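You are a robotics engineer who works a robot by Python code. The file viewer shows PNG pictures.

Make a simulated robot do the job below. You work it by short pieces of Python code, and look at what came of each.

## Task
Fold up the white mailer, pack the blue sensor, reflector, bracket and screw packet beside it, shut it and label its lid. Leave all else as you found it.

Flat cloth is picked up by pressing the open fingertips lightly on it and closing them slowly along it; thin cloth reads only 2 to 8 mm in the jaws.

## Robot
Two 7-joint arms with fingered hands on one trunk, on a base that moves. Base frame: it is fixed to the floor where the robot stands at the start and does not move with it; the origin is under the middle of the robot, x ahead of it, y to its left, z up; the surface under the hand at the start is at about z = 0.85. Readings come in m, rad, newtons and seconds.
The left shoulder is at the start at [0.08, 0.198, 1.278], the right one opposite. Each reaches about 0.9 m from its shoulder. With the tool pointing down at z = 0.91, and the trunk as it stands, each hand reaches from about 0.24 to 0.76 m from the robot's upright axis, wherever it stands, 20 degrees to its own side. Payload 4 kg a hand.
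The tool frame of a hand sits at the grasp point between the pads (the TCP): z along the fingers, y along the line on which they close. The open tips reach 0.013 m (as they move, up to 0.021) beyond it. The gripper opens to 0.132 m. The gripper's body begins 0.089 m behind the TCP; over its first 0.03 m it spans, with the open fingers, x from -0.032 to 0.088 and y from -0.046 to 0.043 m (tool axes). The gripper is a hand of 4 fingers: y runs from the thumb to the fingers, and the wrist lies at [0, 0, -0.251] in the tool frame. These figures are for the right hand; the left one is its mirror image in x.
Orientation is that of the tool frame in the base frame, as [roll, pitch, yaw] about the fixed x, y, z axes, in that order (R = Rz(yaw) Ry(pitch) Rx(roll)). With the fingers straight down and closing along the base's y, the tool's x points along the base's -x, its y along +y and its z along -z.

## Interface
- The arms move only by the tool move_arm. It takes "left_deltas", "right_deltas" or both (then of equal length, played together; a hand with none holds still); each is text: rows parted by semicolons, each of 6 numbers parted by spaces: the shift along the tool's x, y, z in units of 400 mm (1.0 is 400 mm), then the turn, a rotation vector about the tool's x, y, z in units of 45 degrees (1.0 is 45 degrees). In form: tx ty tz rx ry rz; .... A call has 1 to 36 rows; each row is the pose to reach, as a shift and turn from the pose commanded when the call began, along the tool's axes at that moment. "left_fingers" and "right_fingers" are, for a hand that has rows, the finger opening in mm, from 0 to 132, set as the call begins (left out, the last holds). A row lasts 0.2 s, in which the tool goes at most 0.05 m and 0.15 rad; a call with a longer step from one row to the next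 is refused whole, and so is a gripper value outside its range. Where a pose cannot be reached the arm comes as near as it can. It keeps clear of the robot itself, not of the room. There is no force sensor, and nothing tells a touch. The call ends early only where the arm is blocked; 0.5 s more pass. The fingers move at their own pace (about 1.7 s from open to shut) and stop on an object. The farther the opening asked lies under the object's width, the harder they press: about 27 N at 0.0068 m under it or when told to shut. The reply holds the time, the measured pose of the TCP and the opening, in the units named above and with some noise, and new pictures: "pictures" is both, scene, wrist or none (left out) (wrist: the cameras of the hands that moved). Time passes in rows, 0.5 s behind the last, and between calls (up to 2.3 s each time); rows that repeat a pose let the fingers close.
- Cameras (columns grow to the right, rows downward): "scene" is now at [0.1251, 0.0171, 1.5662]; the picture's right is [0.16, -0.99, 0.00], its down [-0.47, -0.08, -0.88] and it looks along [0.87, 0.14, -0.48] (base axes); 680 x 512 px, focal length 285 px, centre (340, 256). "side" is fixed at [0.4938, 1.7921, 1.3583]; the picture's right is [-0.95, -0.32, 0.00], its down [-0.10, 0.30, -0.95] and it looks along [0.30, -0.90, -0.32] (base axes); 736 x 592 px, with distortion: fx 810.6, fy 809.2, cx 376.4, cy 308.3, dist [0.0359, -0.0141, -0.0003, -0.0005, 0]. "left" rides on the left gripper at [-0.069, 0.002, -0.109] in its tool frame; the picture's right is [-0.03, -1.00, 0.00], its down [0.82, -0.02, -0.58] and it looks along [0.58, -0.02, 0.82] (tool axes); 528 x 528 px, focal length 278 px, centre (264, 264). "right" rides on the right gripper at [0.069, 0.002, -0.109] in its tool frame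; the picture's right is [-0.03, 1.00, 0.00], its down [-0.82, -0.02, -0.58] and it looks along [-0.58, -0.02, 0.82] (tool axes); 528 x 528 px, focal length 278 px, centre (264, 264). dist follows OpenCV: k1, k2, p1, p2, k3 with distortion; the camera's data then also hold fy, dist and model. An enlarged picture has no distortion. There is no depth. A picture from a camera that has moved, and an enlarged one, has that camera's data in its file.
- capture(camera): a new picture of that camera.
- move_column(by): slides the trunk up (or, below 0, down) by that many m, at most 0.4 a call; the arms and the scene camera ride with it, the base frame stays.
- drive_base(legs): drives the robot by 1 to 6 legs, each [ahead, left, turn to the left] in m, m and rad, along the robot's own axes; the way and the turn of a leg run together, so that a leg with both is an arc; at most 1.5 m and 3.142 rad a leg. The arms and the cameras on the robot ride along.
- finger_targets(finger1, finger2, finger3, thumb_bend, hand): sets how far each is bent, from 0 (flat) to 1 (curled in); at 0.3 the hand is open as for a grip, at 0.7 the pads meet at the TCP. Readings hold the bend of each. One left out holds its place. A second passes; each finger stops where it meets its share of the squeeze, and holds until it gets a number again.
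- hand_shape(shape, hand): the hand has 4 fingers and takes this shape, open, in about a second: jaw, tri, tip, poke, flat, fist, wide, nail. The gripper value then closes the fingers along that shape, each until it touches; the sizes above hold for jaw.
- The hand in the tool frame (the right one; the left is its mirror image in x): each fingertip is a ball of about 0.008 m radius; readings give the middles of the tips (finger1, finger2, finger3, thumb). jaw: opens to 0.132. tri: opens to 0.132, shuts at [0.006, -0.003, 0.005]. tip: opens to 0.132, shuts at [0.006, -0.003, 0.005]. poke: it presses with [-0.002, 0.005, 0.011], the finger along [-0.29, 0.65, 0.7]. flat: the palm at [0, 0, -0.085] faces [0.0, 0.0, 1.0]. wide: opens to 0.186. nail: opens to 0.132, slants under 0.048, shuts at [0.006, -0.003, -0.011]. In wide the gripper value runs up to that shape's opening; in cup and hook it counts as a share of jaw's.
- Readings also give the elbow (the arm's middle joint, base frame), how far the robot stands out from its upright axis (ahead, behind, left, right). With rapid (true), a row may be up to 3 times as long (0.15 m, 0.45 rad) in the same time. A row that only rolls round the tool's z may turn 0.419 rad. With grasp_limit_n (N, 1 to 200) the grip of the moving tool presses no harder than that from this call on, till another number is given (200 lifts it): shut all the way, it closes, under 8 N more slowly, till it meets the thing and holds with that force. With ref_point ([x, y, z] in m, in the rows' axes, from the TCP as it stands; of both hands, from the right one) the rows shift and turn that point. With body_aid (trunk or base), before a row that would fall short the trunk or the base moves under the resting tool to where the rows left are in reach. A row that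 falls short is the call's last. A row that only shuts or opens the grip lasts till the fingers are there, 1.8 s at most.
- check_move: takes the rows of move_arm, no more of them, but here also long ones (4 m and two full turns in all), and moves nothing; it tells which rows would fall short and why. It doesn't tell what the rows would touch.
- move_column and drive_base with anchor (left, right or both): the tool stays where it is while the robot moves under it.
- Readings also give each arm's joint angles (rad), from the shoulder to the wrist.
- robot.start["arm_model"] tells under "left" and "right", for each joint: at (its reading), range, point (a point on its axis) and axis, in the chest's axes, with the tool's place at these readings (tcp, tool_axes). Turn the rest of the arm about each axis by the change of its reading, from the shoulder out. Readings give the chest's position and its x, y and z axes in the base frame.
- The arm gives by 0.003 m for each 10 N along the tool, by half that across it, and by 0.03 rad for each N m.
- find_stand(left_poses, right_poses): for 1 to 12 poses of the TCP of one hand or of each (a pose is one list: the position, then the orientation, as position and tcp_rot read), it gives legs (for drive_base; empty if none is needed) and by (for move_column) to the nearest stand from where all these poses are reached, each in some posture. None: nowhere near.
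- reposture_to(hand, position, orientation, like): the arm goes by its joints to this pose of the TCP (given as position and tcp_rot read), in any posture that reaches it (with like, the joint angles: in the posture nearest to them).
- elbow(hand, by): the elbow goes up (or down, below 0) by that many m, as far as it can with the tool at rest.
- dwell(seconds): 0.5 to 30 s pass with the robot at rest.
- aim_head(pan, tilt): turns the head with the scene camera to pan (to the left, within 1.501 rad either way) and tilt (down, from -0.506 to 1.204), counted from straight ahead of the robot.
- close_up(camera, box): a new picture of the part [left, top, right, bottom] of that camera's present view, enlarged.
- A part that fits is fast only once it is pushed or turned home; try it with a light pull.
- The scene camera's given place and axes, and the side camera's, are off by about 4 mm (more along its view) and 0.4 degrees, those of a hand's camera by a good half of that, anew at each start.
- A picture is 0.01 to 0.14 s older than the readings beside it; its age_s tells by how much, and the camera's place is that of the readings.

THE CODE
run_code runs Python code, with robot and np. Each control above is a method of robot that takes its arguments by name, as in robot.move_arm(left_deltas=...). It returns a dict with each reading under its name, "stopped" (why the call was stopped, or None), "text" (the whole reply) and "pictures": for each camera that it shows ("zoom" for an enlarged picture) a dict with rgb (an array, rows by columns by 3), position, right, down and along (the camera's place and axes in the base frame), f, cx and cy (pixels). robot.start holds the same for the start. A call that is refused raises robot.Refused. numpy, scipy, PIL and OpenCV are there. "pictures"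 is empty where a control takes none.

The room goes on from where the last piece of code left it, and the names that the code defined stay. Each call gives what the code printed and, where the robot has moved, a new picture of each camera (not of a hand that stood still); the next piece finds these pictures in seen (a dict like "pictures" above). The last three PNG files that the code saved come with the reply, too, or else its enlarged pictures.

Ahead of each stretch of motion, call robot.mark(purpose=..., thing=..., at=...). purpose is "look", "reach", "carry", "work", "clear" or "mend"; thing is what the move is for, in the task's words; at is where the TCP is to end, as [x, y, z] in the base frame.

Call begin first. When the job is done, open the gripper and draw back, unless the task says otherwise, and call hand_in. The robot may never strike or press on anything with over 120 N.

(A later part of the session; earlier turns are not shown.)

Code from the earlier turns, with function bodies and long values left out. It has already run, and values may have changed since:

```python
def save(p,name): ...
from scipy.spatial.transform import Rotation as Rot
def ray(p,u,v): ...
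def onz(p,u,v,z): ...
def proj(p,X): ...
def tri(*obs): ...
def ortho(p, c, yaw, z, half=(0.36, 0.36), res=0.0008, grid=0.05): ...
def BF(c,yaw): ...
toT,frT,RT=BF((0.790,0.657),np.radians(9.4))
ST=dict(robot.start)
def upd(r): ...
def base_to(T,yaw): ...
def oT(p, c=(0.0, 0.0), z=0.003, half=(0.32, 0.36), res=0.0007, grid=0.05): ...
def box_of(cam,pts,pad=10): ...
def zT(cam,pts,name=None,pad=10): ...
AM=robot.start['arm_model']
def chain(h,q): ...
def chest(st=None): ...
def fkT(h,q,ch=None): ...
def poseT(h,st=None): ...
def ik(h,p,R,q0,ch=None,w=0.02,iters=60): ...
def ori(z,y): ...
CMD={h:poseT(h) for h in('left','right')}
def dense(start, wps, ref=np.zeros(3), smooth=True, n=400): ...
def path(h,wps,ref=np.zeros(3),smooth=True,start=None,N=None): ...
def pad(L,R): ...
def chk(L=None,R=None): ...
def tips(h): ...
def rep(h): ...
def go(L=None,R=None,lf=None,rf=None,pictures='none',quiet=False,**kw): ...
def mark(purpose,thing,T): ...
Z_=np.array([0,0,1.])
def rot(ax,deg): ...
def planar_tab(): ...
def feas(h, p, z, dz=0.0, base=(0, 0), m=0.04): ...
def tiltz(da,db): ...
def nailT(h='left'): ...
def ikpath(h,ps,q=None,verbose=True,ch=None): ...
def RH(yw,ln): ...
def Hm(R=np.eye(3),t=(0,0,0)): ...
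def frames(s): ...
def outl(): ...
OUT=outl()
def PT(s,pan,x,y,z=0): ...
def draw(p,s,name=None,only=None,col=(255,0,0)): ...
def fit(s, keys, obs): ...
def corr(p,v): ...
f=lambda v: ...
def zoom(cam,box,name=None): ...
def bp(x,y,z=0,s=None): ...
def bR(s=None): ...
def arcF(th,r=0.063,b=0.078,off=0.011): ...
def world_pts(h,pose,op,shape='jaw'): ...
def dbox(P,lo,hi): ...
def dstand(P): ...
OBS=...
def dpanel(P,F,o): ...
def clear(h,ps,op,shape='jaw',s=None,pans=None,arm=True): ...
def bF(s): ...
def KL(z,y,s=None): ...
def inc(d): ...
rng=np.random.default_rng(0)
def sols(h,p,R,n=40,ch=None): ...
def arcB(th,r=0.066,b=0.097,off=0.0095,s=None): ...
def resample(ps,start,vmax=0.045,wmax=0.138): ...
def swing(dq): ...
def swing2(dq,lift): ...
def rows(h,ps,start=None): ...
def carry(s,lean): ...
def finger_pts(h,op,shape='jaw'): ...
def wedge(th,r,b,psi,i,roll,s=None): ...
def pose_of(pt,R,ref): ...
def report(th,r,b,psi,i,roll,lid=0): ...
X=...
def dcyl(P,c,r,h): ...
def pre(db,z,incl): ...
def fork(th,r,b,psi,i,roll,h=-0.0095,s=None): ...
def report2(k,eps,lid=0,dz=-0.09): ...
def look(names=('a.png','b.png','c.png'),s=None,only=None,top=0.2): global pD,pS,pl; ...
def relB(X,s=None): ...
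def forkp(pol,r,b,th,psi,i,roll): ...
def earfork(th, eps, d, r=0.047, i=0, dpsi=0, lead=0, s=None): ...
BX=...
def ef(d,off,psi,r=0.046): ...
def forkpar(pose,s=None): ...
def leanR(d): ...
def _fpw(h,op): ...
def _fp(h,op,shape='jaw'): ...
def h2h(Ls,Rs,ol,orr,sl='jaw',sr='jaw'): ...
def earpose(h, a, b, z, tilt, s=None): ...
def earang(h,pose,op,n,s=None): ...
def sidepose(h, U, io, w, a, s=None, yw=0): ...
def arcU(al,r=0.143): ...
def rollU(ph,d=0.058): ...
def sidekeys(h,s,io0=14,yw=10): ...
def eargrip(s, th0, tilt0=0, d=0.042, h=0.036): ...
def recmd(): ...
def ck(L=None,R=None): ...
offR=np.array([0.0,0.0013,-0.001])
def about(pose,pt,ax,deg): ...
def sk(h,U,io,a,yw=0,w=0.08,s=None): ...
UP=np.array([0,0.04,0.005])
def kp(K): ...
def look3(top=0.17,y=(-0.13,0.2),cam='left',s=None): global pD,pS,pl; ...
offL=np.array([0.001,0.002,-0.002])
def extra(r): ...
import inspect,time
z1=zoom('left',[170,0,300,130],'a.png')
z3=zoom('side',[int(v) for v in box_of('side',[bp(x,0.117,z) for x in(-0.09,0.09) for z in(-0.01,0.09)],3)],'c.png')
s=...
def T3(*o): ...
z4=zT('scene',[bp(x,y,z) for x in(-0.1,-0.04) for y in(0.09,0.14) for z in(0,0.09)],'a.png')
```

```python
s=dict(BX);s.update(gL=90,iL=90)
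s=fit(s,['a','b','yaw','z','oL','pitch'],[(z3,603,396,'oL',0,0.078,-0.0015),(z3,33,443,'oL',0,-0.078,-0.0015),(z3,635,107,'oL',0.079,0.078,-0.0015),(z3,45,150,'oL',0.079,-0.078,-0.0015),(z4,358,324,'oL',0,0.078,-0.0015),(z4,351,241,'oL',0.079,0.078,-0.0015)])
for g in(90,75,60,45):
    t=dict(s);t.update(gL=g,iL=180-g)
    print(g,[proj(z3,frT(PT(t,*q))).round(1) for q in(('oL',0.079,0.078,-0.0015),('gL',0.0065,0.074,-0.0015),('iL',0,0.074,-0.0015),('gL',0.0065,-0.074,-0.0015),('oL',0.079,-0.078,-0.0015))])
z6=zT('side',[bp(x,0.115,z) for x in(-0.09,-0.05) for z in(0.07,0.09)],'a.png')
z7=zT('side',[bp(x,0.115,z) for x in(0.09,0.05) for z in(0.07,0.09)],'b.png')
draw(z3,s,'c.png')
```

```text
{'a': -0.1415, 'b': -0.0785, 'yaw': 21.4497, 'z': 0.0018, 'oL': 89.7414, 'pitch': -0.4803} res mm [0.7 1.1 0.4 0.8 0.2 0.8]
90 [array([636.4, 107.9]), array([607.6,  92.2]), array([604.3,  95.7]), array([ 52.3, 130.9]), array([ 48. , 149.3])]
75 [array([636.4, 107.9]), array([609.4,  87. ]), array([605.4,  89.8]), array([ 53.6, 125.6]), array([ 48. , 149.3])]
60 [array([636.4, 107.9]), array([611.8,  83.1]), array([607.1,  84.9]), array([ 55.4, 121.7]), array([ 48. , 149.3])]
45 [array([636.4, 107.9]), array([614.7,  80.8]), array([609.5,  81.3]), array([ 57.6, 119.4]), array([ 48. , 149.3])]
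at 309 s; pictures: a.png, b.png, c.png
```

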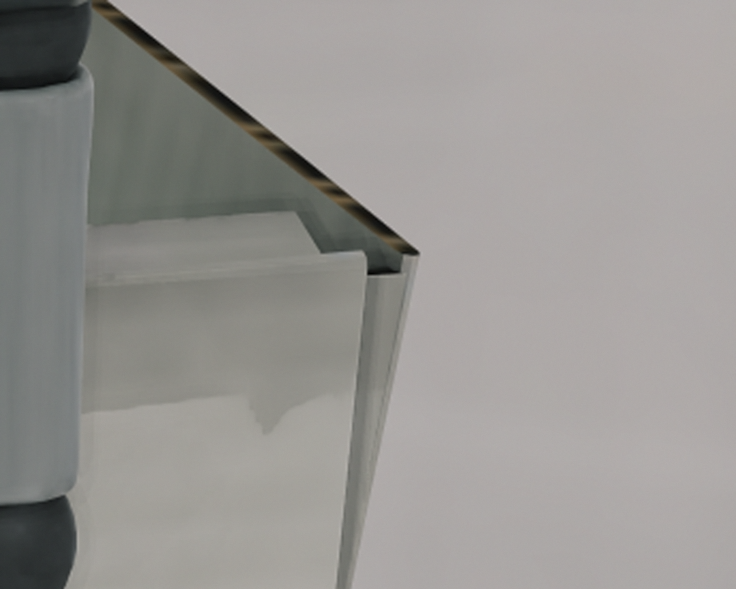

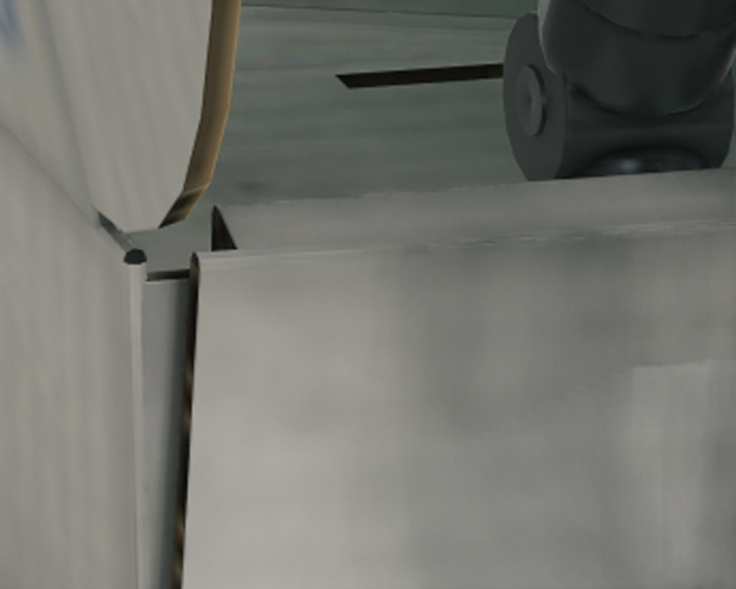

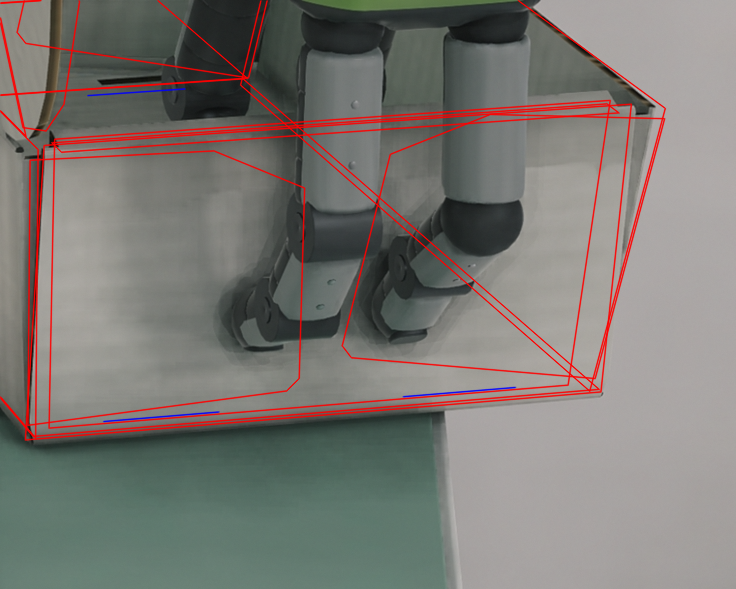

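```python
BX.update(a=s['a'],b=s['b'],yaw=s['yaw'],gL=90,iL=90,front=82)
B2=dict(BX);B2.update(a=-0.145,b=0.055,yaw=-17)
print(UP,offL,offR)
print('CMD L',CMD['left'][0],poseT('left')[0],'R',CMD['right'][0],poseT('right')[0])
def rollkeys(h,s):
    K=[(*sk(h,(0.298,-0.018),18,-0.044,8,s=s),0.03),(*sk(h,(0.266,-0.011),18,-0.044,8,s=s),0.015),(*sk(h,arcU(20),20,-0.04,8,s=s),0.02),(*sk(h,arcU(46),26,-0.025,5,s=s),0.025),
    (*sk(h,arcU(70),34,-0.01,2,s=s),0.025),(*sk(h,(0.12,0.148),39,0,0,s=s),0.02),(*sk(h,(0.085,0.152),39,0,0,s=s),0.015),(*sk(h,(0.066,0.13),48,0,0,s=s),0.015),
    (*sk(h,rollU(78,.06),56,0,0,s=s),0.015),(*sk(h,rollU(102,.06),73,0,0,s=s),0.015),(*sk(h,(0.0495,0.048),90,0,0,s=s),0.015)]
    return K
K=rollkeys('right',B2)
p0,R0=CMD['right']
hov=sk('right',(0.335,0.05),24,-0.044,8,s=B2)
Rr=path('right',[(p0-0.075*R0[:,2],R0,0.02),(np.array([-0.2,-0.23,0.16]),Rot.from_matrix([R0,hov[1]]).mean().as_matrix(),0.04),(*hov,0.04)])
R2=path('right',kp(K),ref=UP,start=Rr[-1])
print(len(Rr),len(R2))
Q=ikpath('right',Rr+R2);print(np.round(Q[::3],2))
ck(None,Rr+R2)
```

```text
[0.    0.04  0.005] [ 0.001  0.002 -0.002] [ 0.      0.0013 -0.001 ]
CMD L [-0.1809  0.0395  0.028 ] [-0.1831  0.0364  0.0334] R [-0.0653 -0.1708  0.0436] [-0.0659 -0.174   0.0478]
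14 27
max err 0.0814 
 min [-0.42 -0.28 -0.42  1.12  2.22  1.79 -0.33] 
 max [1.07 0.38 0.72 2.18 2.84 2.84 1.43] 
 end [-0.42  0.38 -0.24  1.74  2.22  2.42  1.37]
[[ 0.03 -0.04  0.48  1.37  2.77  1.79  0.57  0.  ]
 [ 0.07 -0.13  0.61  1.49  2.68  2.02  0.47  0.  ]
 [ 0.37 -0.28  0.72  1.6   2.83  2.36  0.37  0.  ]
 [ 0.69 -0.12  0.21  1.89  2.84  2.77  0.17  0.  ]
 [ 0.97  0.07 -0.21  1.68  2.84  2.84 -0.1   0.01]
 [ 1.07  0.1  -0.08  1.16  2.84  2.75 -0.28  0.05]
 [ 1.01  0.04 -0.08  1.2   2.84  2.81 -0.31  0.08]
 [ 0.92  0.02 -0.15  1.47  2.84  2.84 -0.16  0.07]
 [ 0.67  0.06 -0.21  1.84  2.84  2.84  0.21  0.07]
 [ 0.39  0.2  -0.33  2.1   2.84  2.77  0.61  0.07]
 [ 0.14  0.25 -0.33  2.16  2.84  2.6   0.96  0.07]
 [-0.05  0.26 -0.33  2.16  2.84  2.37  1.25  0.06]
 [-0.16  0.18 -0.21  1.99  2.84  2.13  1.41  0.01]
 [-0.36  0.31 -0.22  1.84  2.38  2.34  1.39  0.  ]]
41 rows: right hand would fall short: row 12, 13, 14, 15, 16, 17, 18, 19, 20, 21, 22, 23, 24, 25, 26, 27, 28, 29, 30, 31, 32, 33, 34, 35, 36 (row 12: joint 5, 6 at its end (1 is at the shoulder); short by 0.07 m and 0.175 rad; no clear posture reaches the last pose from here; it does with the base 0.1 m ahead and 0.0 to the left; it does
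at 309 s; pictures: scene, side
```

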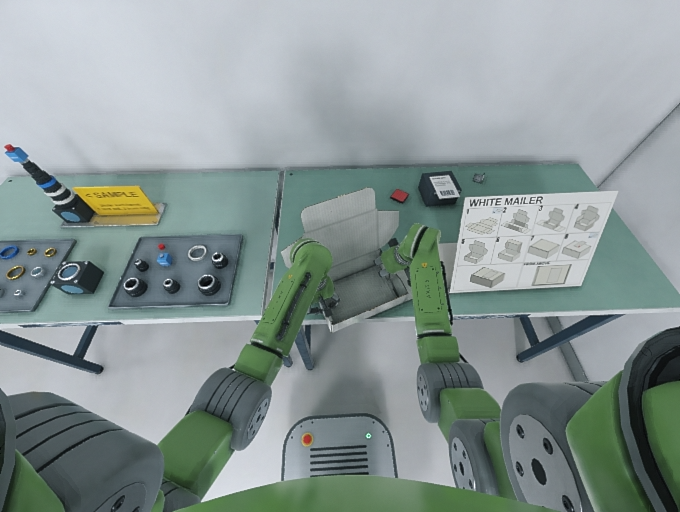

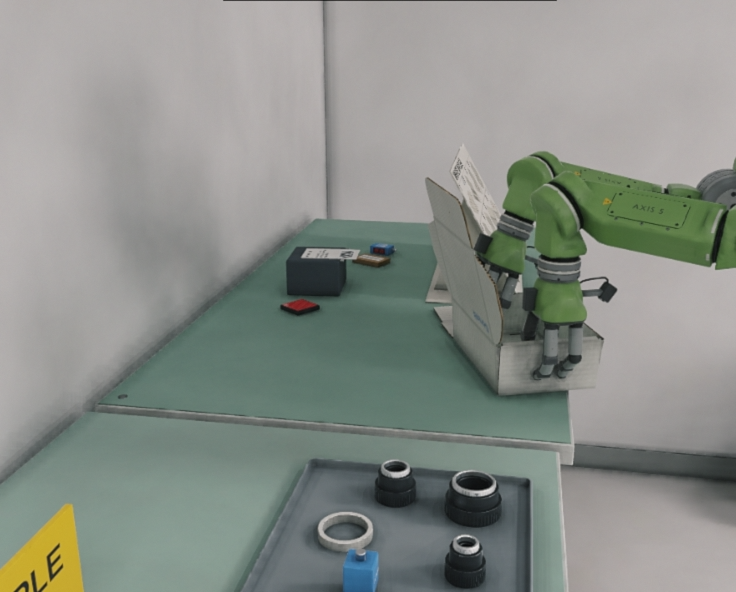

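```python
print(np.array(AM['right']['range']).T)
for q in sols('right',*hov,n=60):
    print('start',q);Q=ikpath('right',R2,q=q)
    W=np.array([p-0.251*R[:,2] for p,R in R2]);
sh=np.array([-0.555,-0.2,0.56]);print(np.round(np.c_[np.linalg.norm((W-sh)[:,:2],axis=1),np.linalg.norm(W-sh,axis=1),W][::2],3))
print('at retract');
for pose in (Rr[4],Rr[8]):print(pose[0],sols('right',*pose))
```

```text
[[-1.8675 -1.1519 -0.4538  0.0349 -2.8623 -2.8623 -3.002 ]
 [ 1.8675  2.1642  1.6581  2.5656  2.8623  2.8623  3.002 ]]
start [ 1.03 -0.37  1.19  0.17  1.67 -2.22 -1.57]
max err 0.0002 
 min [-0.42 -0.85  0.61  0.15  0.54 -2.16 -1.83] 
 max [ 1.02 -0.02  1.64  0.64  1.73 -1.52 -0.31] 
 end [-0.42 -0.28  1.49  0.25  0.54 -1.76 -0.31]
[[ 0.321  0.577 -0.39  -0.476  0.081]
 [ 0.301  0.616 -0.382 -0.446  0.022]
 [ 0.284  0.603 -0.374 -0.419  0.028]
 [ 0.281  0.564 -0.368 -0.409  0.07 ]
 [ 0.283  0.519 -0.352 -0.398  0.125]
 [ 0.292  0.475 -0.321 -0.373  0.185]
 [ 0.301  0.441 -0.285 -0.334  0.238]
 [ 0.312  0.429 -0.258 -0.295  0.265]
 [ 0.319  0.425 -0.242 -0.261  0.279]
 [ 0.324  0.424 -0.232 -0.228  0.288]
 [ 0.334  0.428 -0.221 -0.192  0.293]
 [ 0.348  0.437 -0.21  -0.155  0.295]
 [ 0.378  0.453 -0.191 -0.096  0.31 ]
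 [ 0.42   0.492 -0.171 -0.029  0.303]]
at retract
[-0.1127 -0.1939  0.131 ] [array([ 0.16, -0.08,  0.48,  1.66,  1.1 , -2.2 , -1.18]), array([ 0.16, -0.43,  1.17,  1.13,  2.84,  1.93,  0.51])]
[-0.2078 -0.2333  0.1591] [array([ 0.58, -0.43,  0.86,  1.51,  1.77, -2.5 , -0.88]), array([ 0.58, -0.19,  0.43,  1.81,  2.84,  2.66,  0.24])]
at 309 s; pictures: none, as the robot has not moved
```

```python
def swing(h,q0,q1,op=64,shape='wide',s=None,n=25):
    Q=np.array([np.array(q0)*(1-t)+np.array(q1)*t for t in np.linspace(0,1,n)]);ps=[fkT(h,q)[:2] for q in Q]
    P=np.array([p for p,R in ps]);d=P[-1]-P[0];u=np.clip((P-P[0])@d/max(d@d,1e-9),0,1);dev=np.linalg.norm(P-P[0]-u[:,None]*d,axis=1)
    print('dev',dev.max().round(3),'lo',P.min(0).round(3),'hi',P.max(0).round(3))
    clear(h,ps,op,shape,s=s,arm=np.c_[Q,np.zeros(n)]);return ps
Qr=ikpath('right',Rr[:9],verbose=False)
for i in(4,8):
    ps=swing('right',Qr[i,:7],[1.03,-0.37,1.19,0.17,1.67,-2.22,-1.57],s=B2)
    print(np.round([p for p,R in ps[::3]],3))
```

```text
dev 0.385 lo [-0.294 -0.561  0.014] hi [-0.022 -0.194  0.216]
right ik err 0.0 {}
[[-0.113 -0.194  0.131]
 [-0.066 -0.356  0.113]
 [-0.049 -0.486  0.145]
 [-0.038 -0.554  0.192]
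 [-0.025 -0.555  0.216]
 [-0.025 -0.506  0.195]
 [-0.061 -0.427  0.134]
 [-0.153 -0.341  0.062]
 [-0.294 -0.271  0.014]]
dev 0.438 lo [-0.294 -0.675  0.014] hi [-0.089 -0.233  0.183]
right ik err 0.0 {}
[[-0.208 -0.233  0.159]
 [-0.194 -0.397  0.076]
 [-0.203 -0.552  0.072]
 [-0.196 -0.652  0.12 ]
 [-0.156 -0.672  0.172]
 [-0.105 -0.616  0.179]
 [-0.091 -0.503  0.133]
 [-0.153 -0.373  0.063]
 [-0.294 -0.271  0.014]]
at 309 s; pictures: none, as the robot has not moved
```

```python
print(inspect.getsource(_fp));
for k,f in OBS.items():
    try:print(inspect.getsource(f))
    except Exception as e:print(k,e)
print(OBS['stand'](np.array([[-0.05,-0.49,0.145]])))
print({k:np.round(v,3) for k,v in AM['right'].items()})
print(np.round(fkT('right',ST['right_joint angles'])[2],3))
```

```text
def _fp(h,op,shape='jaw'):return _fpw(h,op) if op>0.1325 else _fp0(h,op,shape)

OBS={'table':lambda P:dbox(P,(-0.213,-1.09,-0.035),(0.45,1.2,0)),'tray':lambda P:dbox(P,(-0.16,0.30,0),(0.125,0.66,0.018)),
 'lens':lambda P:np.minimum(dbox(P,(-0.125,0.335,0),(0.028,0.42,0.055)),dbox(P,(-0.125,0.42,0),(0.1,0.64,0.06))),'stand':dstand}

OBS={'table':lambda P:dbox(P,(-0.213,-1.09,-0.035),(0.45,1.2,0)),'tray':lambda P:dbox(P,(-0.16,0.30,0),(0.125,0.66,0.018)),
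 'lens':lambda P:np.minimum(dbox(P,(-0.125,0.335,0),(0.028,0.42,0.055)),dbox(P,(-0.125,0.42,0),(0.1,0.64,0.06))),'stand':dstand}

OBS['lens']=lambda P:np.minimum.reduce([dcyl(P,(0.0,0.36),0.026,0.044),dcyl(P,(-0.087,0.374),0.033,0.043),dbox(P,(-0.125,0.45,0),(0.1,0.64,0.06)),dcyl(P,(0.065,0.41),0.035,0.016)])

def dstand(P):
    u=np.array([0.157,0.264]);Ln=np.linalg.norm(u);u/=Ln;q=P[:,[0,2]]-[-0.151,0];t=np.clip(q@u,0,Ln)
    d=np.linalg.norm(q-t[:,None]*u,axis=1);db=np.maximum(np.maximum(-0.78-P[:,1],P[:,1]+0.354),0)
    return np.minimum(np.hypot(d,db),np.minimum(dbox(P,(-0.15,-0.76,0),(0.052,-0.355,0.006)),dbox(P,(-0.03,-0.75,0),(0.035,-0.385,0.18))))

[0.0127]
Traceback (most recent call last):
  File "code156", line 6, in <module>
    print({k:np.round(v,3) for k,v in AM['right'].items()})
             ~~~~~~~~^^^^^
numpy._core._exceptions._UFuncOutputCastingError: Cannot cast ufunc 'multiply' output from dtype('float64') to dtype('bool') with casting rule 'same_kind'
at 309 s; pictures: none, as the robot has not moved
```

```python
print(np.round(AM['right']['axis'],2),np.round(AM['right']['point'],3),AM['right']['at'])
print(np.round(fkT('right',ST['right_joint angles'])[2],3))
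lo,hi=np.array(AM['right']['range']).T
def allsols(h,p,R,n=150,ch=None):
    lo,hi=np.array(AM[h]['range']).T;out=[]
    for i in range(n):
        q,e=ik(h,np.array(p),R,rng.uniform(lo,hi),ch)
        if e<1e-3 and not any(np.abs(q-o).max()<0.5 for o in out):out.append(q)
    return [o.round(2) for o in out]
for nm,pose in(('hover',hov),('hook',R2[4]),('mid',R2[14]),('end',R2[-1])):
    print(nm)
    for q in allsols('right',*pose):print('  ',q,'elbow',fkT('right',q)[2][3].round(3))
```

```text
[[ 0.    0.   -1.  ]
 [ 0.25 -0.97 -0.  ]
 [ 0.25 -0.97 -0.  ]
 [ 0.25 -0.97 -0.  ]
 [ 0.85  0.22  0.48]
 [ 0.75  0.43 -0.5 ]
 [ 0.    0.   -1.  ]] [[ 0.076 -0.2    0.1  ]
 [ 0.077 -0.2    0.   ]
 [ 0.208 -0.166 -0.099]
 [ 0.352 -0.128 -0.185]
 [ 0.451 -0.102 -0.17 ]
 [ 0.628 -0.056 -0.072]
 [ 0.628 -0.056 -0.142]] [-0.25552, 0.93707, -0.10664, 1.23447, 1.83644, 2.87159, 0.52081]
[[-0.558 -0.204  0.659]
 [-0.558 -0.204  0.559]
 [-0.563 -0.203  0.391]
 [-0.46  -0.207  0.254]
 [-0.357 -0.211  0.239]
 [-0.155 -0.218  0.283]
 [-0.131 -0.207  0.218]]
hover
   [ 1.03 -0.07  0.13  1.26  2.04 -2.61 -1.01] elbow [-0.539 -0.232  0.226]
   [ 1.03 -0.37  1.18  0.19  1.68 -2.22 -1.56] elbow [-0.513 -0.277  0.313]
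   [ 1.03 -0.31  0.74  0.77  1.87 -2.45 -1.24] elbow [-0.531 -0.247  0.262]
hook
   [ 0.87  0.14 -0.23  1.09 -2.83  2.16  0.13] elbow [-0.528 -0.237  0.222]
   [ 0.87  0.    0.07  0.91  1.81 -2.15 -1.52] elbow [-0.526 -0.239  0.226]
   [ 0.87 -0.16  0.63  0.37  1.73 -2.04 -1.72] elbow [-0.505 -0.265  0.26 ]
   [ 0.87 -0.08  0.29  0.75 -2.82  2.12  0.11] elbow [-0.52  -0.246  0.235]
   [ 0.87  0.25 -0.43  1.17  1.81 -2.16 -1.51] elbow [-0.527 -0.239  0.225]
   [ 0.87 -0.13  0.79  0.06 -2.74  1.95  0.  ] elbow [-0.486 -0.287  0.282]
mid
   [ 0.3  -0.84  1.61  0.64  1.47 -1.76 -1.15] elbow [-0.54  -0.208  0.352]
   [ 0.3  -0.47  0.75  1.43  1.6  -2.02 -0.78] elbow [-0.552 -0.204  0.258]
   [ 0.3  -0.75  1.35  0.92 -2.81  1.86  0.94] elbow [-0.547 -0.206  0.318]
   [ 0.3   0.03 -0.22  2.03  1.68 -2.14 -0.61] elbow [-0.549 -0.205  0.22 ]
end
   [-0.42 -0.26  1.25  0.59  0.62 -1.93 -0.23] elbow [-0.45  -0.156  0.335]
   [-0.42  0.11  0.3   1.43  0.87 -2.35  0.02] elbow [-0.449 -0.155  0.253]
   [-0.42  0.39 -0.25  1.75  2.22  2.42  1.37] elbow [-0.445 -0.153  0.243]
   [-0.42  0.07  0.39  1.37  2.28  2.32  1.43] elbow [-0.449 -0.155  0.258]
   [-0.42  0.48 -0.43  1.83  0.91 -2.4   0.06] elbow [-0.445 -0.153  0.245]
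   [-0.42 -0.28  1.45  0.31  2.58  1.79  1.73] elbow [-0.445 -0.154  0.366]
   [-0.42 -0.17  0.97  0.89  2.43  2.09  1.58] elbow [-0.45  -0.155  0.303]
at 309 s; pictures: none, as the robot has not moved
```

```python
from scipy.optimize import minimize
from scipy.interpolate import CubicSpline
def jpath(qs,n=24):
    cs=CubicSpline(np.linspace(0,1,len(qs)),np.array(qs),bc_type='natural');return cs(np.linspace(0,1,n))
SP=finger_pts('right',0.064,'jaw');SP=SP[::4]
def cost(x,q0,q1,ret=False):
    Q=jpath([q0,x[:7],x[7:],q1],16);c=0;Ps=[];dm=9
    for q in Q:
        p,R,J=fkT('right',q);Ps.append(p)
        P=np.vstack([SP[:,:3]@R.T+p,J[5],J[4]]);r=np.r_[SP[:,3],.06,.06]
        d=min((OBS['table'](P)-r).min(),(OBS['stand'](P)-r).min(),(dbox(P,(-0.29,-0.2,0),(0.1,0.2,0.09))-r).min()+0.03,(dbox(P,(-0.95,-0.29,-0.9),(-0.35,0.29,-0.5))-r).min(),(dbox(P,(-0.8,-0.16,-0.9),(-0.5,0.16,0.7))-r).min())
        c+=40*max(0,0.06-d)**2*10+10*np.sum(np.maximum(0,q-(hi-0.1))**2+np.maximum(0,lo+0.1-q)**2)
    Ps=np.array(Ps);L=np.linalg.norm(np.diff(Ps,axis=0),axis=1).sum()
    return c+L+0.05*np.abs(np.diff(Q,axis=0)).sum()
q0=ikpath('right',Rr[:6],verbose=False)[-1,:7];q1=np.array([1.03,-0.2,0.45,1.0,1.95,-2.53,-1.12]);q1,_=ik('right',*hov,q1)
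t0=time.time();x0=np.r_[q0*2/3+q1/3,q0/3+q1*2/3];x0[[0,7]]+=0.3
r_=minimize(cost,x0,args=(q0,q1),method='L-BFGS-B',options=dict(maxiter=25));print(r_.fun,time.time()-t0)
Qj=jpath([q0,r_.x[:7],r_.x[7:],q1],30);psj=[fkT('right',q)[:2] for q in Qj]
print(np.round(np.c_[Qj,[p for p,R in psj]][::2],2))
clear('right',psj,0.064,arm=np.c_[Qj,np.zeros(30)]);
ck(None,Rr[:6]+psj[1:]+R2[:5:2])
```

```text
1.2618363281497358 10.574363946914673
[[ 0.26 -0.23  0.69  1.57  2.78  2.25  0.41 -0.14 -0.2   0.14]
 [ 0.25 -0.25  0.69  1.54  2.58  2.1   0.18 -0.14 -0.27  0.11]
 [ 0.25 -0.27  0.69  1.5   2.4   1.92 -0.04 -0.14 -0.34  0.09]
 [ 0.27 -0.29  0.68  1.45  2.24  1.7  -0.23 -0.15 -0.41  0.09]
 [ 0.32 -0.31  0.67  1.4   2.13  1.42 -0.38 -0.15 -0.48  0.11]
 [ 0.4  -0.32  0.65  1.33  2.07  1.06 -0.47 -0.14 -0.53  0.12]
 [ 0.53 -0.33  0.62  1.26  2.06  0.61 -0.51 -0.13 -0.57  0.13]
 [ 0.68 -0.33  0.59  1.18  2.1   0.11 -0.52 -0.13 -0.57  0.12]
 [ 0.83 -0.33  0.55  1.1   2.16 -0.41 -0.51 -0.13 -0.55  0.12]
 [ 0.96 -0.32  0.52  1.04  2.21 -0.9  -0.51 -0.15 -0.51  0.11]
 [ 1.06 -0.31  0.49  0.99  2.23 -1.33 -0.54 -0.17 -0.45  0.11]
 [ 1.1  -0.29  0.48  0.97  2.22 -1.69 -0.62 -0.19 -0.39  0.1 ]
 [ 1.11 -0.27  0.47  0.97  2.17 -1.97 -0.74 -0.21 -0.34  0.08]
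 [ 1.09 -0.25  0.47  0.99  2.09 -2.22 -0.88 -0.24 -0.3   0.05]
 [ 1.05 -0.23  0.47  1.01  2.01 -2.43 -1.03 -0.27 -0.27  0.03]]
right ik err 0.0 {'table': '18@25', 'stand': '2@4'}
38 rows: every row is in reach
at 309 s; pictures: scene, side
```

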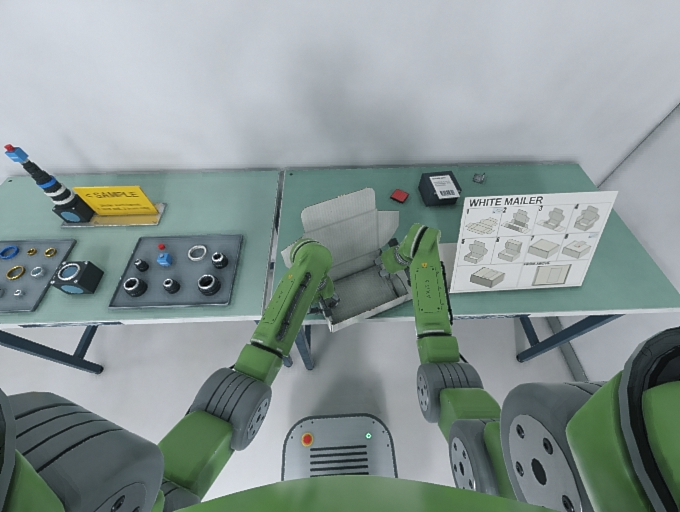

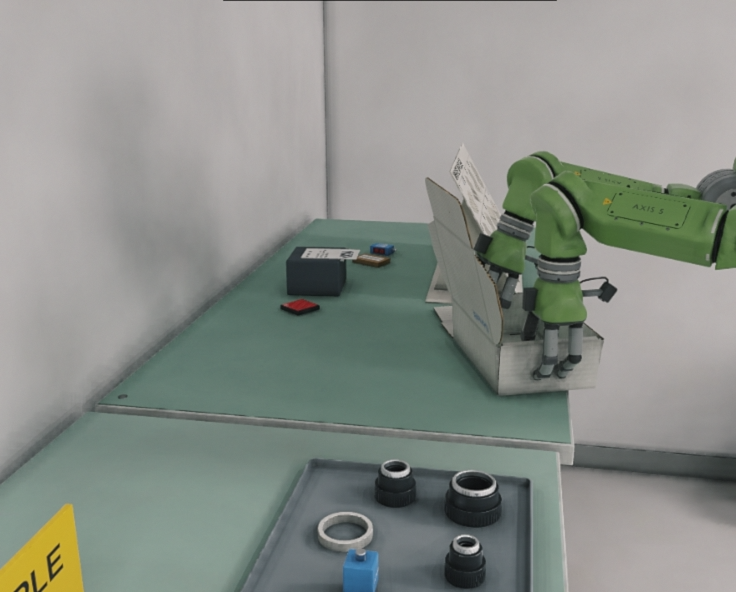

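```python
SP=finger_pts('right',0.064,'jaw');SP=np.vstack([SP[:48:4],SP[48::2]])
def cost(x,q0,q1):
    Q=jpath([q0,x[:7],x[7:],q1],18);c=0;Ps=[]
    for q in Q[1:-1]:
        p,R,J=fkT('right',q);Ps.append(p)
        P=np.vstack([SP[:,:3]@R.T+p,J[5],J[4]]);r=np.r_[SP[:,3],.06,.06]
        for d,m in(((OBS['table'](P)-r).min(),.05),((OBS['stand'](P)-r).min(),.075),((dbox(P,(-0.29,-0.2,0),(0.1,0.2,0.0))-r).min(),.045),((dbox(P,(-0.8,-0.16,-0.9),(-0.5,0.16,0.7))-r).min(),.05)):c+=300*max(0,m-d)**2
        c+=10*np.sum(np.maximum(0,q-(hi-0.1))**2+np.maximum(0,lo+0.1-q)**2)
    Ps=np.array([fkT('right',q0)[0]]+Ps+[fkT('right',q1)[0]]);L=np.linalg.norm(np.diff(Ps,axis=0),axis=1).sum()
    return c+L+0.05*np.abs(np.diff(Q,axis=0)).sum()
q0=ikpath('right',Rr[:7],verbose=False)[-1,:7]
x0=r_.x.copy();x0[0]+=0.35;x0[7]+=0.2
r_=minimize(cost,x0,args=(q0,q1),method='L-BFGS-B',options=dict(maxiter=30));print(r_.fun)
Qj=jpath([q0,r_.x[:7],r_.x[7:],q1],40);psj=[fkT('right',q)[:2] for q in Qj]
print(np.round(np.c_[Qj,[p for p,R in psj]][::3],2))
Rsw=Rr[:4]+resample(Rr[4:7]+psj[1:],Rr[3],0.045);print(len(Rsw))
# left: slide and turn the box
pL,RL=CMD['left'];relp=relB(pL);relR=bR().T@RL
def boxmix(t):
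    s=dict(BX);s.update({k:BX[k]+(B2[k]-BX[k])*t for k in('a','b','yaw')});return s
def sm(t):t=np.clip(t,0,1);return t*t*(3-2*t)
n=len(Rsw);Ss=[boxmix(sm((i-4)/16)) for i in range(n)]
Lsw=[(bp(*relp,s)+Z_*0.008*(sm((i+1)/4)-sm((i-20)/4)),bR(s)@relR) for i,s in enumerate(Ss)]
clear('right',Rsw,0.064,s=Ss);clear('left',Lsw,0.01);ikpath('left',Lsw);h2h(Lsw,Rsw,0.01,0.064)
ck(Lsw,Rsw);ck(None,Rsw[::2]+R2[::2])
```

```text
1.2461748369714065
[[ 0.37 -0.28  0.72  1.6   2.83  2.36  0.37 -0.16 -0.21  0.15]
 [ 0.33 -0.31  0.72  1.56  2.62  2.16  0.11 -0.16 -0.28  0.11]
 [ 0.31 -0.34  0.73  1.52  2.42  1.94 -0.12 -0.16 -0.35  0.09]
 [ 0.32 -0.36  0.72  1.47  2.26  1.65 -0.32 -0.17 -0.43  0.09]
 [ 0.38 -0.37  0.7   1.4   2.14  1.27 -0.47 -0.16 -0.5   0.11]
 [ 0.49 -0.38  0.66  1.33  2.1   0.78 -0.56 -0.15 -0.55  0.13]
 [ 0.66 -0.38  0.61  1.25  2.11  0.21 -0.59 -0.14 -0.57  0.13]
 [ 0.84 -0.38  0.55  1.17  2.15 -0.4  -0.59 -0.15 -0.55  0.12]
 [ 1.   -0.36  0.5   1.09  2.19 -0.97 -0.59 -0.16 -0.49  0.11]
 [ 1.1  -0.34  0.46  1.04  2.2  -1.46 -0.63 -0.19 -0.42  0.1 ]
 [ 1.14 -0.31  0.45  1.02  2.18 -1.83 -0.71 -0.21 -0.36  0.08]
 [ 1.13 -0.28  0.45  1.01  2.12 -2.12 -0.82 -0.24 -0.31  0.06]
 [ 1.09 -0.25  0.45  1.01  2.05 -2.34 -0.96 -0.26 -0.28  0.04]
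 [ 1.03 -0.22  0.47  1.02  1.96 -2.54 -1.11 -0.29 -0.27  0.01]]
48
right ik err 0.0002 {'table': '20@40', 'stand': '17@28', 'back': '22@0', 'lid': '26@0', 'eBR': '22@0'}
left ik err 0.0002 {'table': '15@24'}
max err 0.0002 
 min [-0.38 -0.25  0.75  0.85  0.66 -2.04 -1.18] 
 max [-0.04  0.03  1.    0.92  0.69 -1.99 -0.15] 
 end [-0.04  0.03  0.75  0.85  0.66 -1.99 -1.18]
hand to hand 116 @ 0
48 rows: every row is in reach
38 rows: right hand would fall short: row 36 (row 36: the arm would meet the other arm; short by 0.005 m and 0.367 rad; no clear posture reaches the last pose from here; it does with the base 0.1 m ahead and 0.0 to the left; it does with the tool turned by [0.035, 0.262, 0.0] rad about the base axes; with body_aid the robot looks for a p
at 309 s; pictures: scene, side
```

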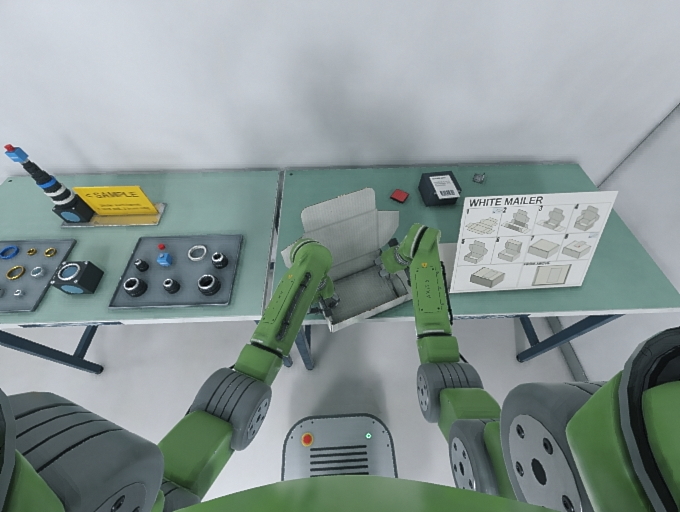

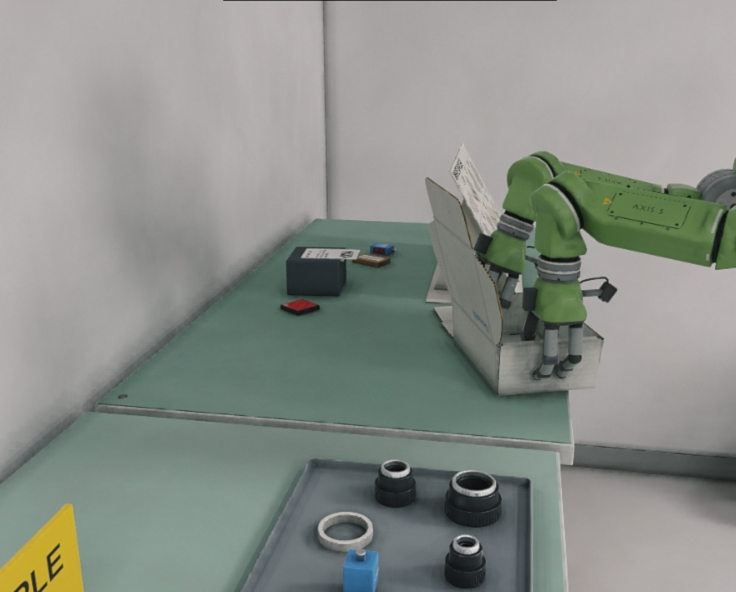

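```python
t_=np.linspace(0,1,40);Qk=Qj.copy();Qk[:,0]+=0.30*np.sin(np.pi*t_)**1.0*(1-0.4*t_)
psj=[fkT('right',q)[:2] for q in Qk]
Rsw=Rr[:4]+resample(Rr[4:7]+psj[1:],Rr[3],0.045,0.145);n=len(Rsw);print(n)
Ss=[boxmix(sm((i-4)/18)) for i in range(n)]
Lsw=[(bp(*relp,s)+Z_*0.008*(sm((i+1)/4)-sm((i-22)/4)),bR(s)@relR) for i,s in enumerate(Ss)]
print(np.round([p for p,R in Rsw[::3]],3))
Q=clear('right',Rsw,0.064,s=Ss);print(Q[-1].round(2))
print(min((OBS['stand'](world_pts('right',p,0.064)[0])-world_pts('right',p,0.064)[1]).min() for p in Rsw))
ck(Lsw,Rsw);ck(Lsw[::2]+[Lsw[-1]]*len(R2[::3]),Rsw[::2]+R2[::3])
```

```text
46
[[-0.07  -0.173  0.062]
 [-0.093 -0.185  0.115]
 [-0.162 -0.22   0.15 ]
 [-0.168 -0.312  0.107]
 [-0.187 -0.404  0.089]
 [-0.211 -0.491  0.091]
 [-0.232 -0.568  0.108]
 [-0.244 -0.63   0.126]
 [-0.244 -0.66   0.133]
 [-0.238 -0.638  0.124]
 [-0.233 -0.569  0.111]
 [-0.232 -0.481  0.097]
 [-0.236 -0.4    0.08 ]
 [-0.248 -0.336  0.058]
 [-0.268 -0.293  0.036]
 [-0.294 -0.27   0.014]]
right ik err 0.0002 {'table': '29@38', 'back': '22@0', 'lid': '26@0', 'eBR': '22@0'}
[ 1.03 -0.23  0.49  1.    1.95 -2.53 -1.12  0.  ]
0.03467454412739029
46 rows: every row is in reach
32 rows: every row is in reach
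at 309 s; pictures: scene, side
```

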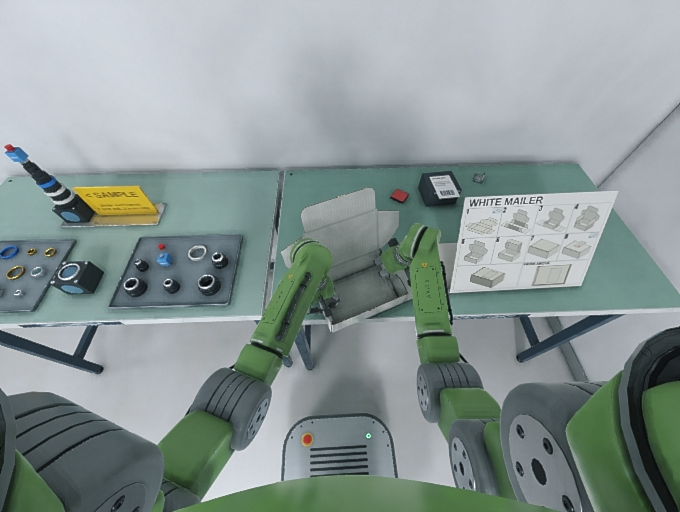

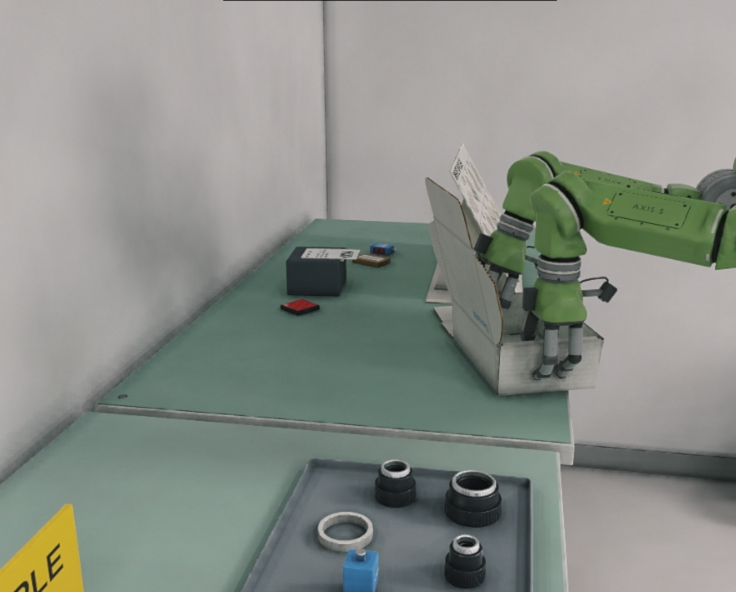

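```python
Rsw=[CMD['right']]*2+Rsw;Lsw=[CMD['left']]*2+Lsw
mark('carry','white mailer',Lsw[28][0])
r=go(Lsw[:29],Rsw[:29],rf=64)
look(s=B2,top=0.25)
```

```text
TEXT ["left joints allow a turn about the tool's z of: [1.92, -4.189]", "right joints allow a turn about the tool's z of: [4.189, -3.316]"]
left at [-0.1057  0.1699  0.035 ] err mm [-3.2475 -1.9794  7.    ] rot err [ 0.0015 -0.0005  0.0078] open 0.0086 
 q [-0.056, -0.01, 0.796, 0.859, 0.668, -2.016, -1.147] elbow [-0.4143  0.1869  0.3036] 
 tips tool [[-0.0185, 0.0206, 0.0024], [0.0176, 0.0204, 0.0017], [0.0177, 0.0019, 0.0022], [-0.0195, 0.0021, 0.0018]] 
 tips T [[-129.4, 155.7, 32.6], [-94.9, 145.3, 33.3], [-89.3, 162.9, 32.8], [-124.9, 173.7, 33.2]]
right at [-0.2423 -0.6528  0.1292] err mm [-2.1468 -1.4778  1.026 ] rot err [-0.0001 -0.0023 -0.0014] open 0.0631 
 q [1.009, -0.463, 0.784, 1.025, 2.44, -0.168, -0.871] elbow [-0.5481 -0.2117  0.2601] 
 tips tool [[0.0182, 0.0395, 0.0048], [-0.0176, 0.0394, 0.0046], [-0.0176, -0.0399, 0.0051], [0.0182, -0.0397, 0.005]] 
 tips T [[-268.0, -681.9, 149.4], [-272.6, -679.8, 113.9], [-210.1, -631.3, 108.4], [-205.8, -633.2, 143.9]]
at 318 s; pictures: scene, right, left, side, a.png, b.png
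```

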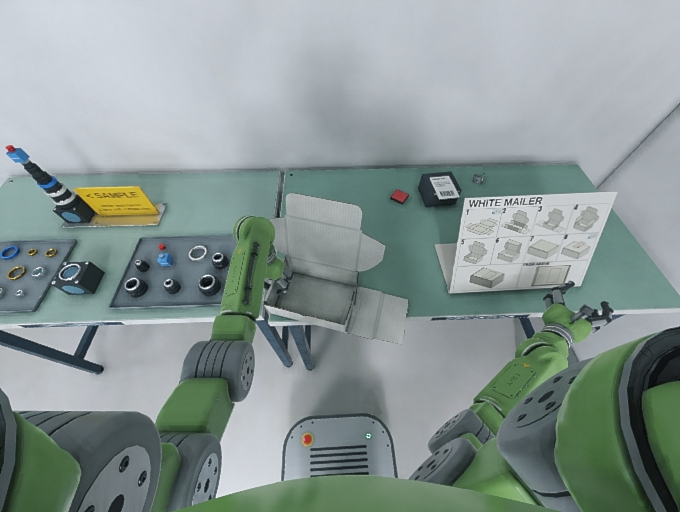

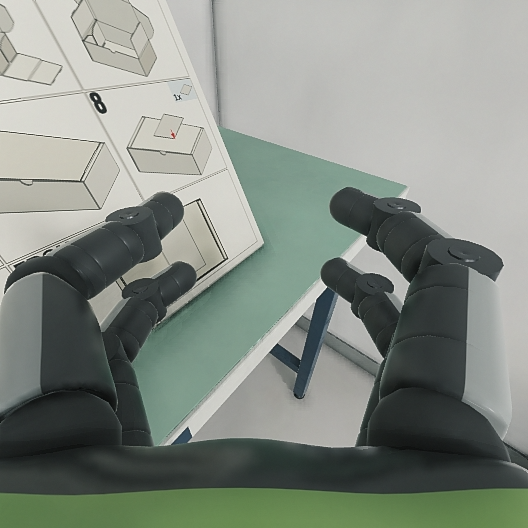

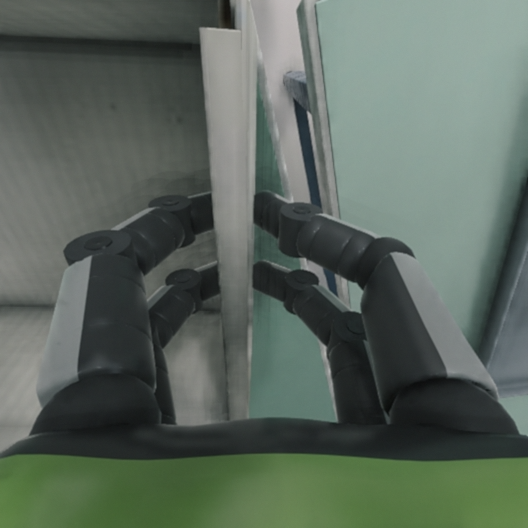

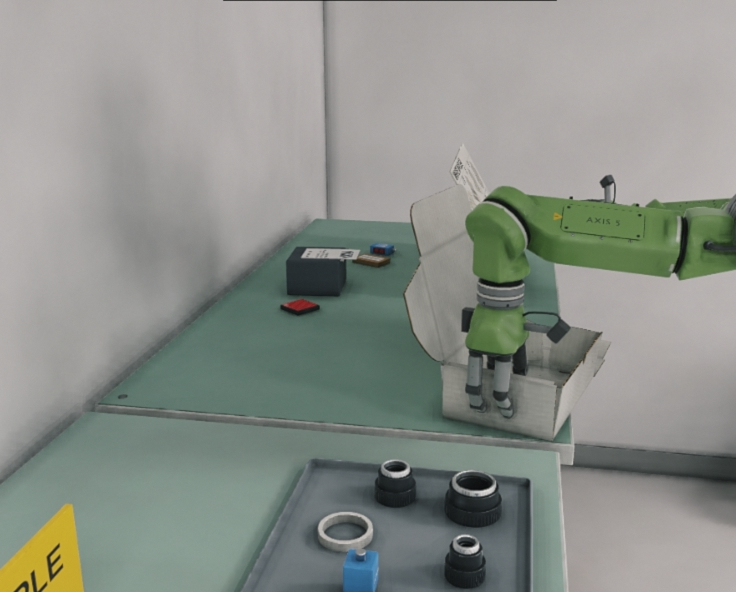

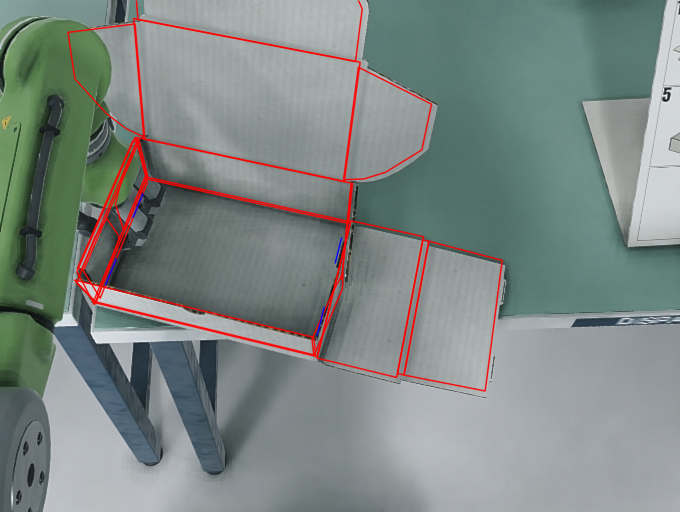

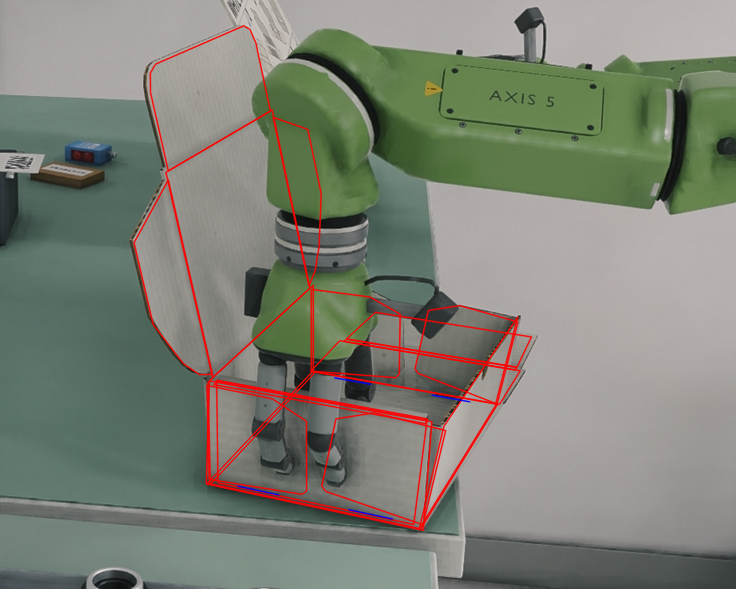

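```python
BX.update(B2)
z1=zT('scene',[bp(x,y,z) for x in(-0.09,0.09) for y in(-0.29,-0.08) for z in(0,0.08)],'a.png')
z2=zT('side',[bp(x,y,z) for x in(-0.1,0.09) for y in(-0.29,0.12) for z in(0,0.08)],'b.png')
draw(z1,BX,'c.png')
```

```text
at 318 s; pictures: a.png, b.png, c.png
```

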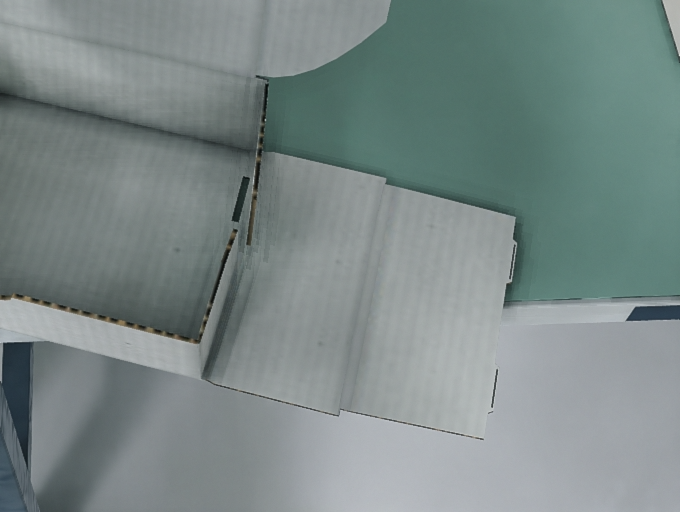

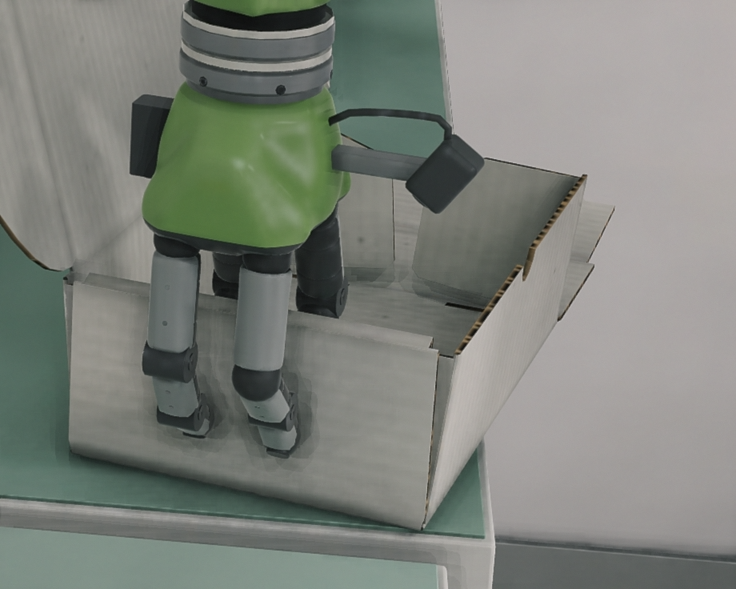

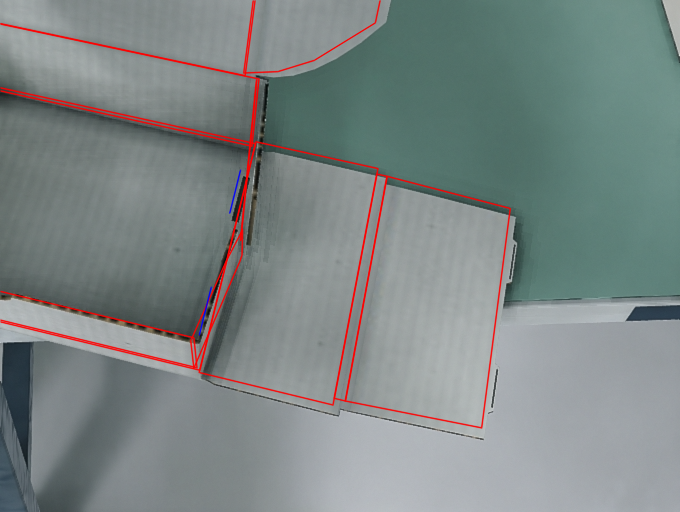

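```python
s=fit(BX,['a','b','yaw','oR','front','eFR','eBR','back'],[(z1,484,438,'iR',0.078,-0.0705),(z1,516,217,'iR',0.078,0.0705),(z1,338,415,'oR',0.079,-0.078),(z1,386,178,'oR',0.079,0.078),
 (z2,615,207,'iR',0.078,-0.0705),(z2,594,264,'oR',0.079,-0.078),(z2,421,529,'oL',0,0.078,-0.0015),(z2,69,450,'oL',0,-0.078,-0.0015),(z2,584,177,'front',0.0777,0.115,0),(z1,199,343,'front',0.0777,0.115,0),
 (z1,233,231,'eFR',0.0723,-0.058,0),(z1,249,243,'eBR',0.0723,0.058,0),(z1,266,79,'back',0.0777,-0.115,0),(z2,71,269,'back',0.0777,0.115,0)])
print(relB(tips('left'),s))
BX.update(s);BX['b']-=0.002
K=rollkeys('right',BX)
Rrest=Rsw[29:]
# blend the end of the swing into the hook
R3=resample(Rrest[:-2],CMD['right'],0.045,0.14)
R4=path('right',kp(K[:2]),ref=UP,start=R3[-1])
R5=path('right',kp(K[2:4]),ref=UP,start=R4[-1])
print(len(R3),len(R4),len(R5))
clear('right',R3+R4,0.064,s=BX,pans=['iR','oR']);
for p in (R3+R4)[-8:]:
    P,rr=world_pts('right',p,0.064);print(np.round(relB(p[0]+p[1]@UP),3),round((dpanel(P,frames(BX)['iR'],OUT['iR'])-rr).min()*1000),round((OBS['table'](P)-rr).min()*1000))
ck(None,R3+R4+R5)
```

```text
{'a': -0.1466, 'b': 0.0508, 'yaw': -18.3094, 'oR': 0.4744, 'front': 83.7978, 'eFR': 88.3631, 'eBR': 82.1061, 'back': 92.9331} res mm [ 0.9  2.   1.9  1.1  1.6  1.   0.9  2.3  1.3  1.3  1.3 13.5  9.   7.5]
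[[-0.0167  0.105   0.0326]
 [ 0.0194  0.1059  0.0333]
 [ 0.0192  0.1244  0.0328]
 [-0.018   0.1234  0.0332]]
18 6 6
right ik err 0.0002 {'table': '29@12', 'iR': '-8@23'}
[ 0.004 -0.352  0.072] 68 44
[-0.009 -0.341  0.065] 67 50
[-0.018 -0.341  0.037] 57 48
[-0.028 -0.334  0.009] 42 43
[-0.037 -0.317 -0.012] 28 45
[-0.045 -0.294 -0.019] 13 44
[-0.045 -0.279 -0.016] 0 40
[-0.044 -0.265 -0.012] -8 35
30 rows: every row is in reach
at 318 s; pictures: scene, side
```

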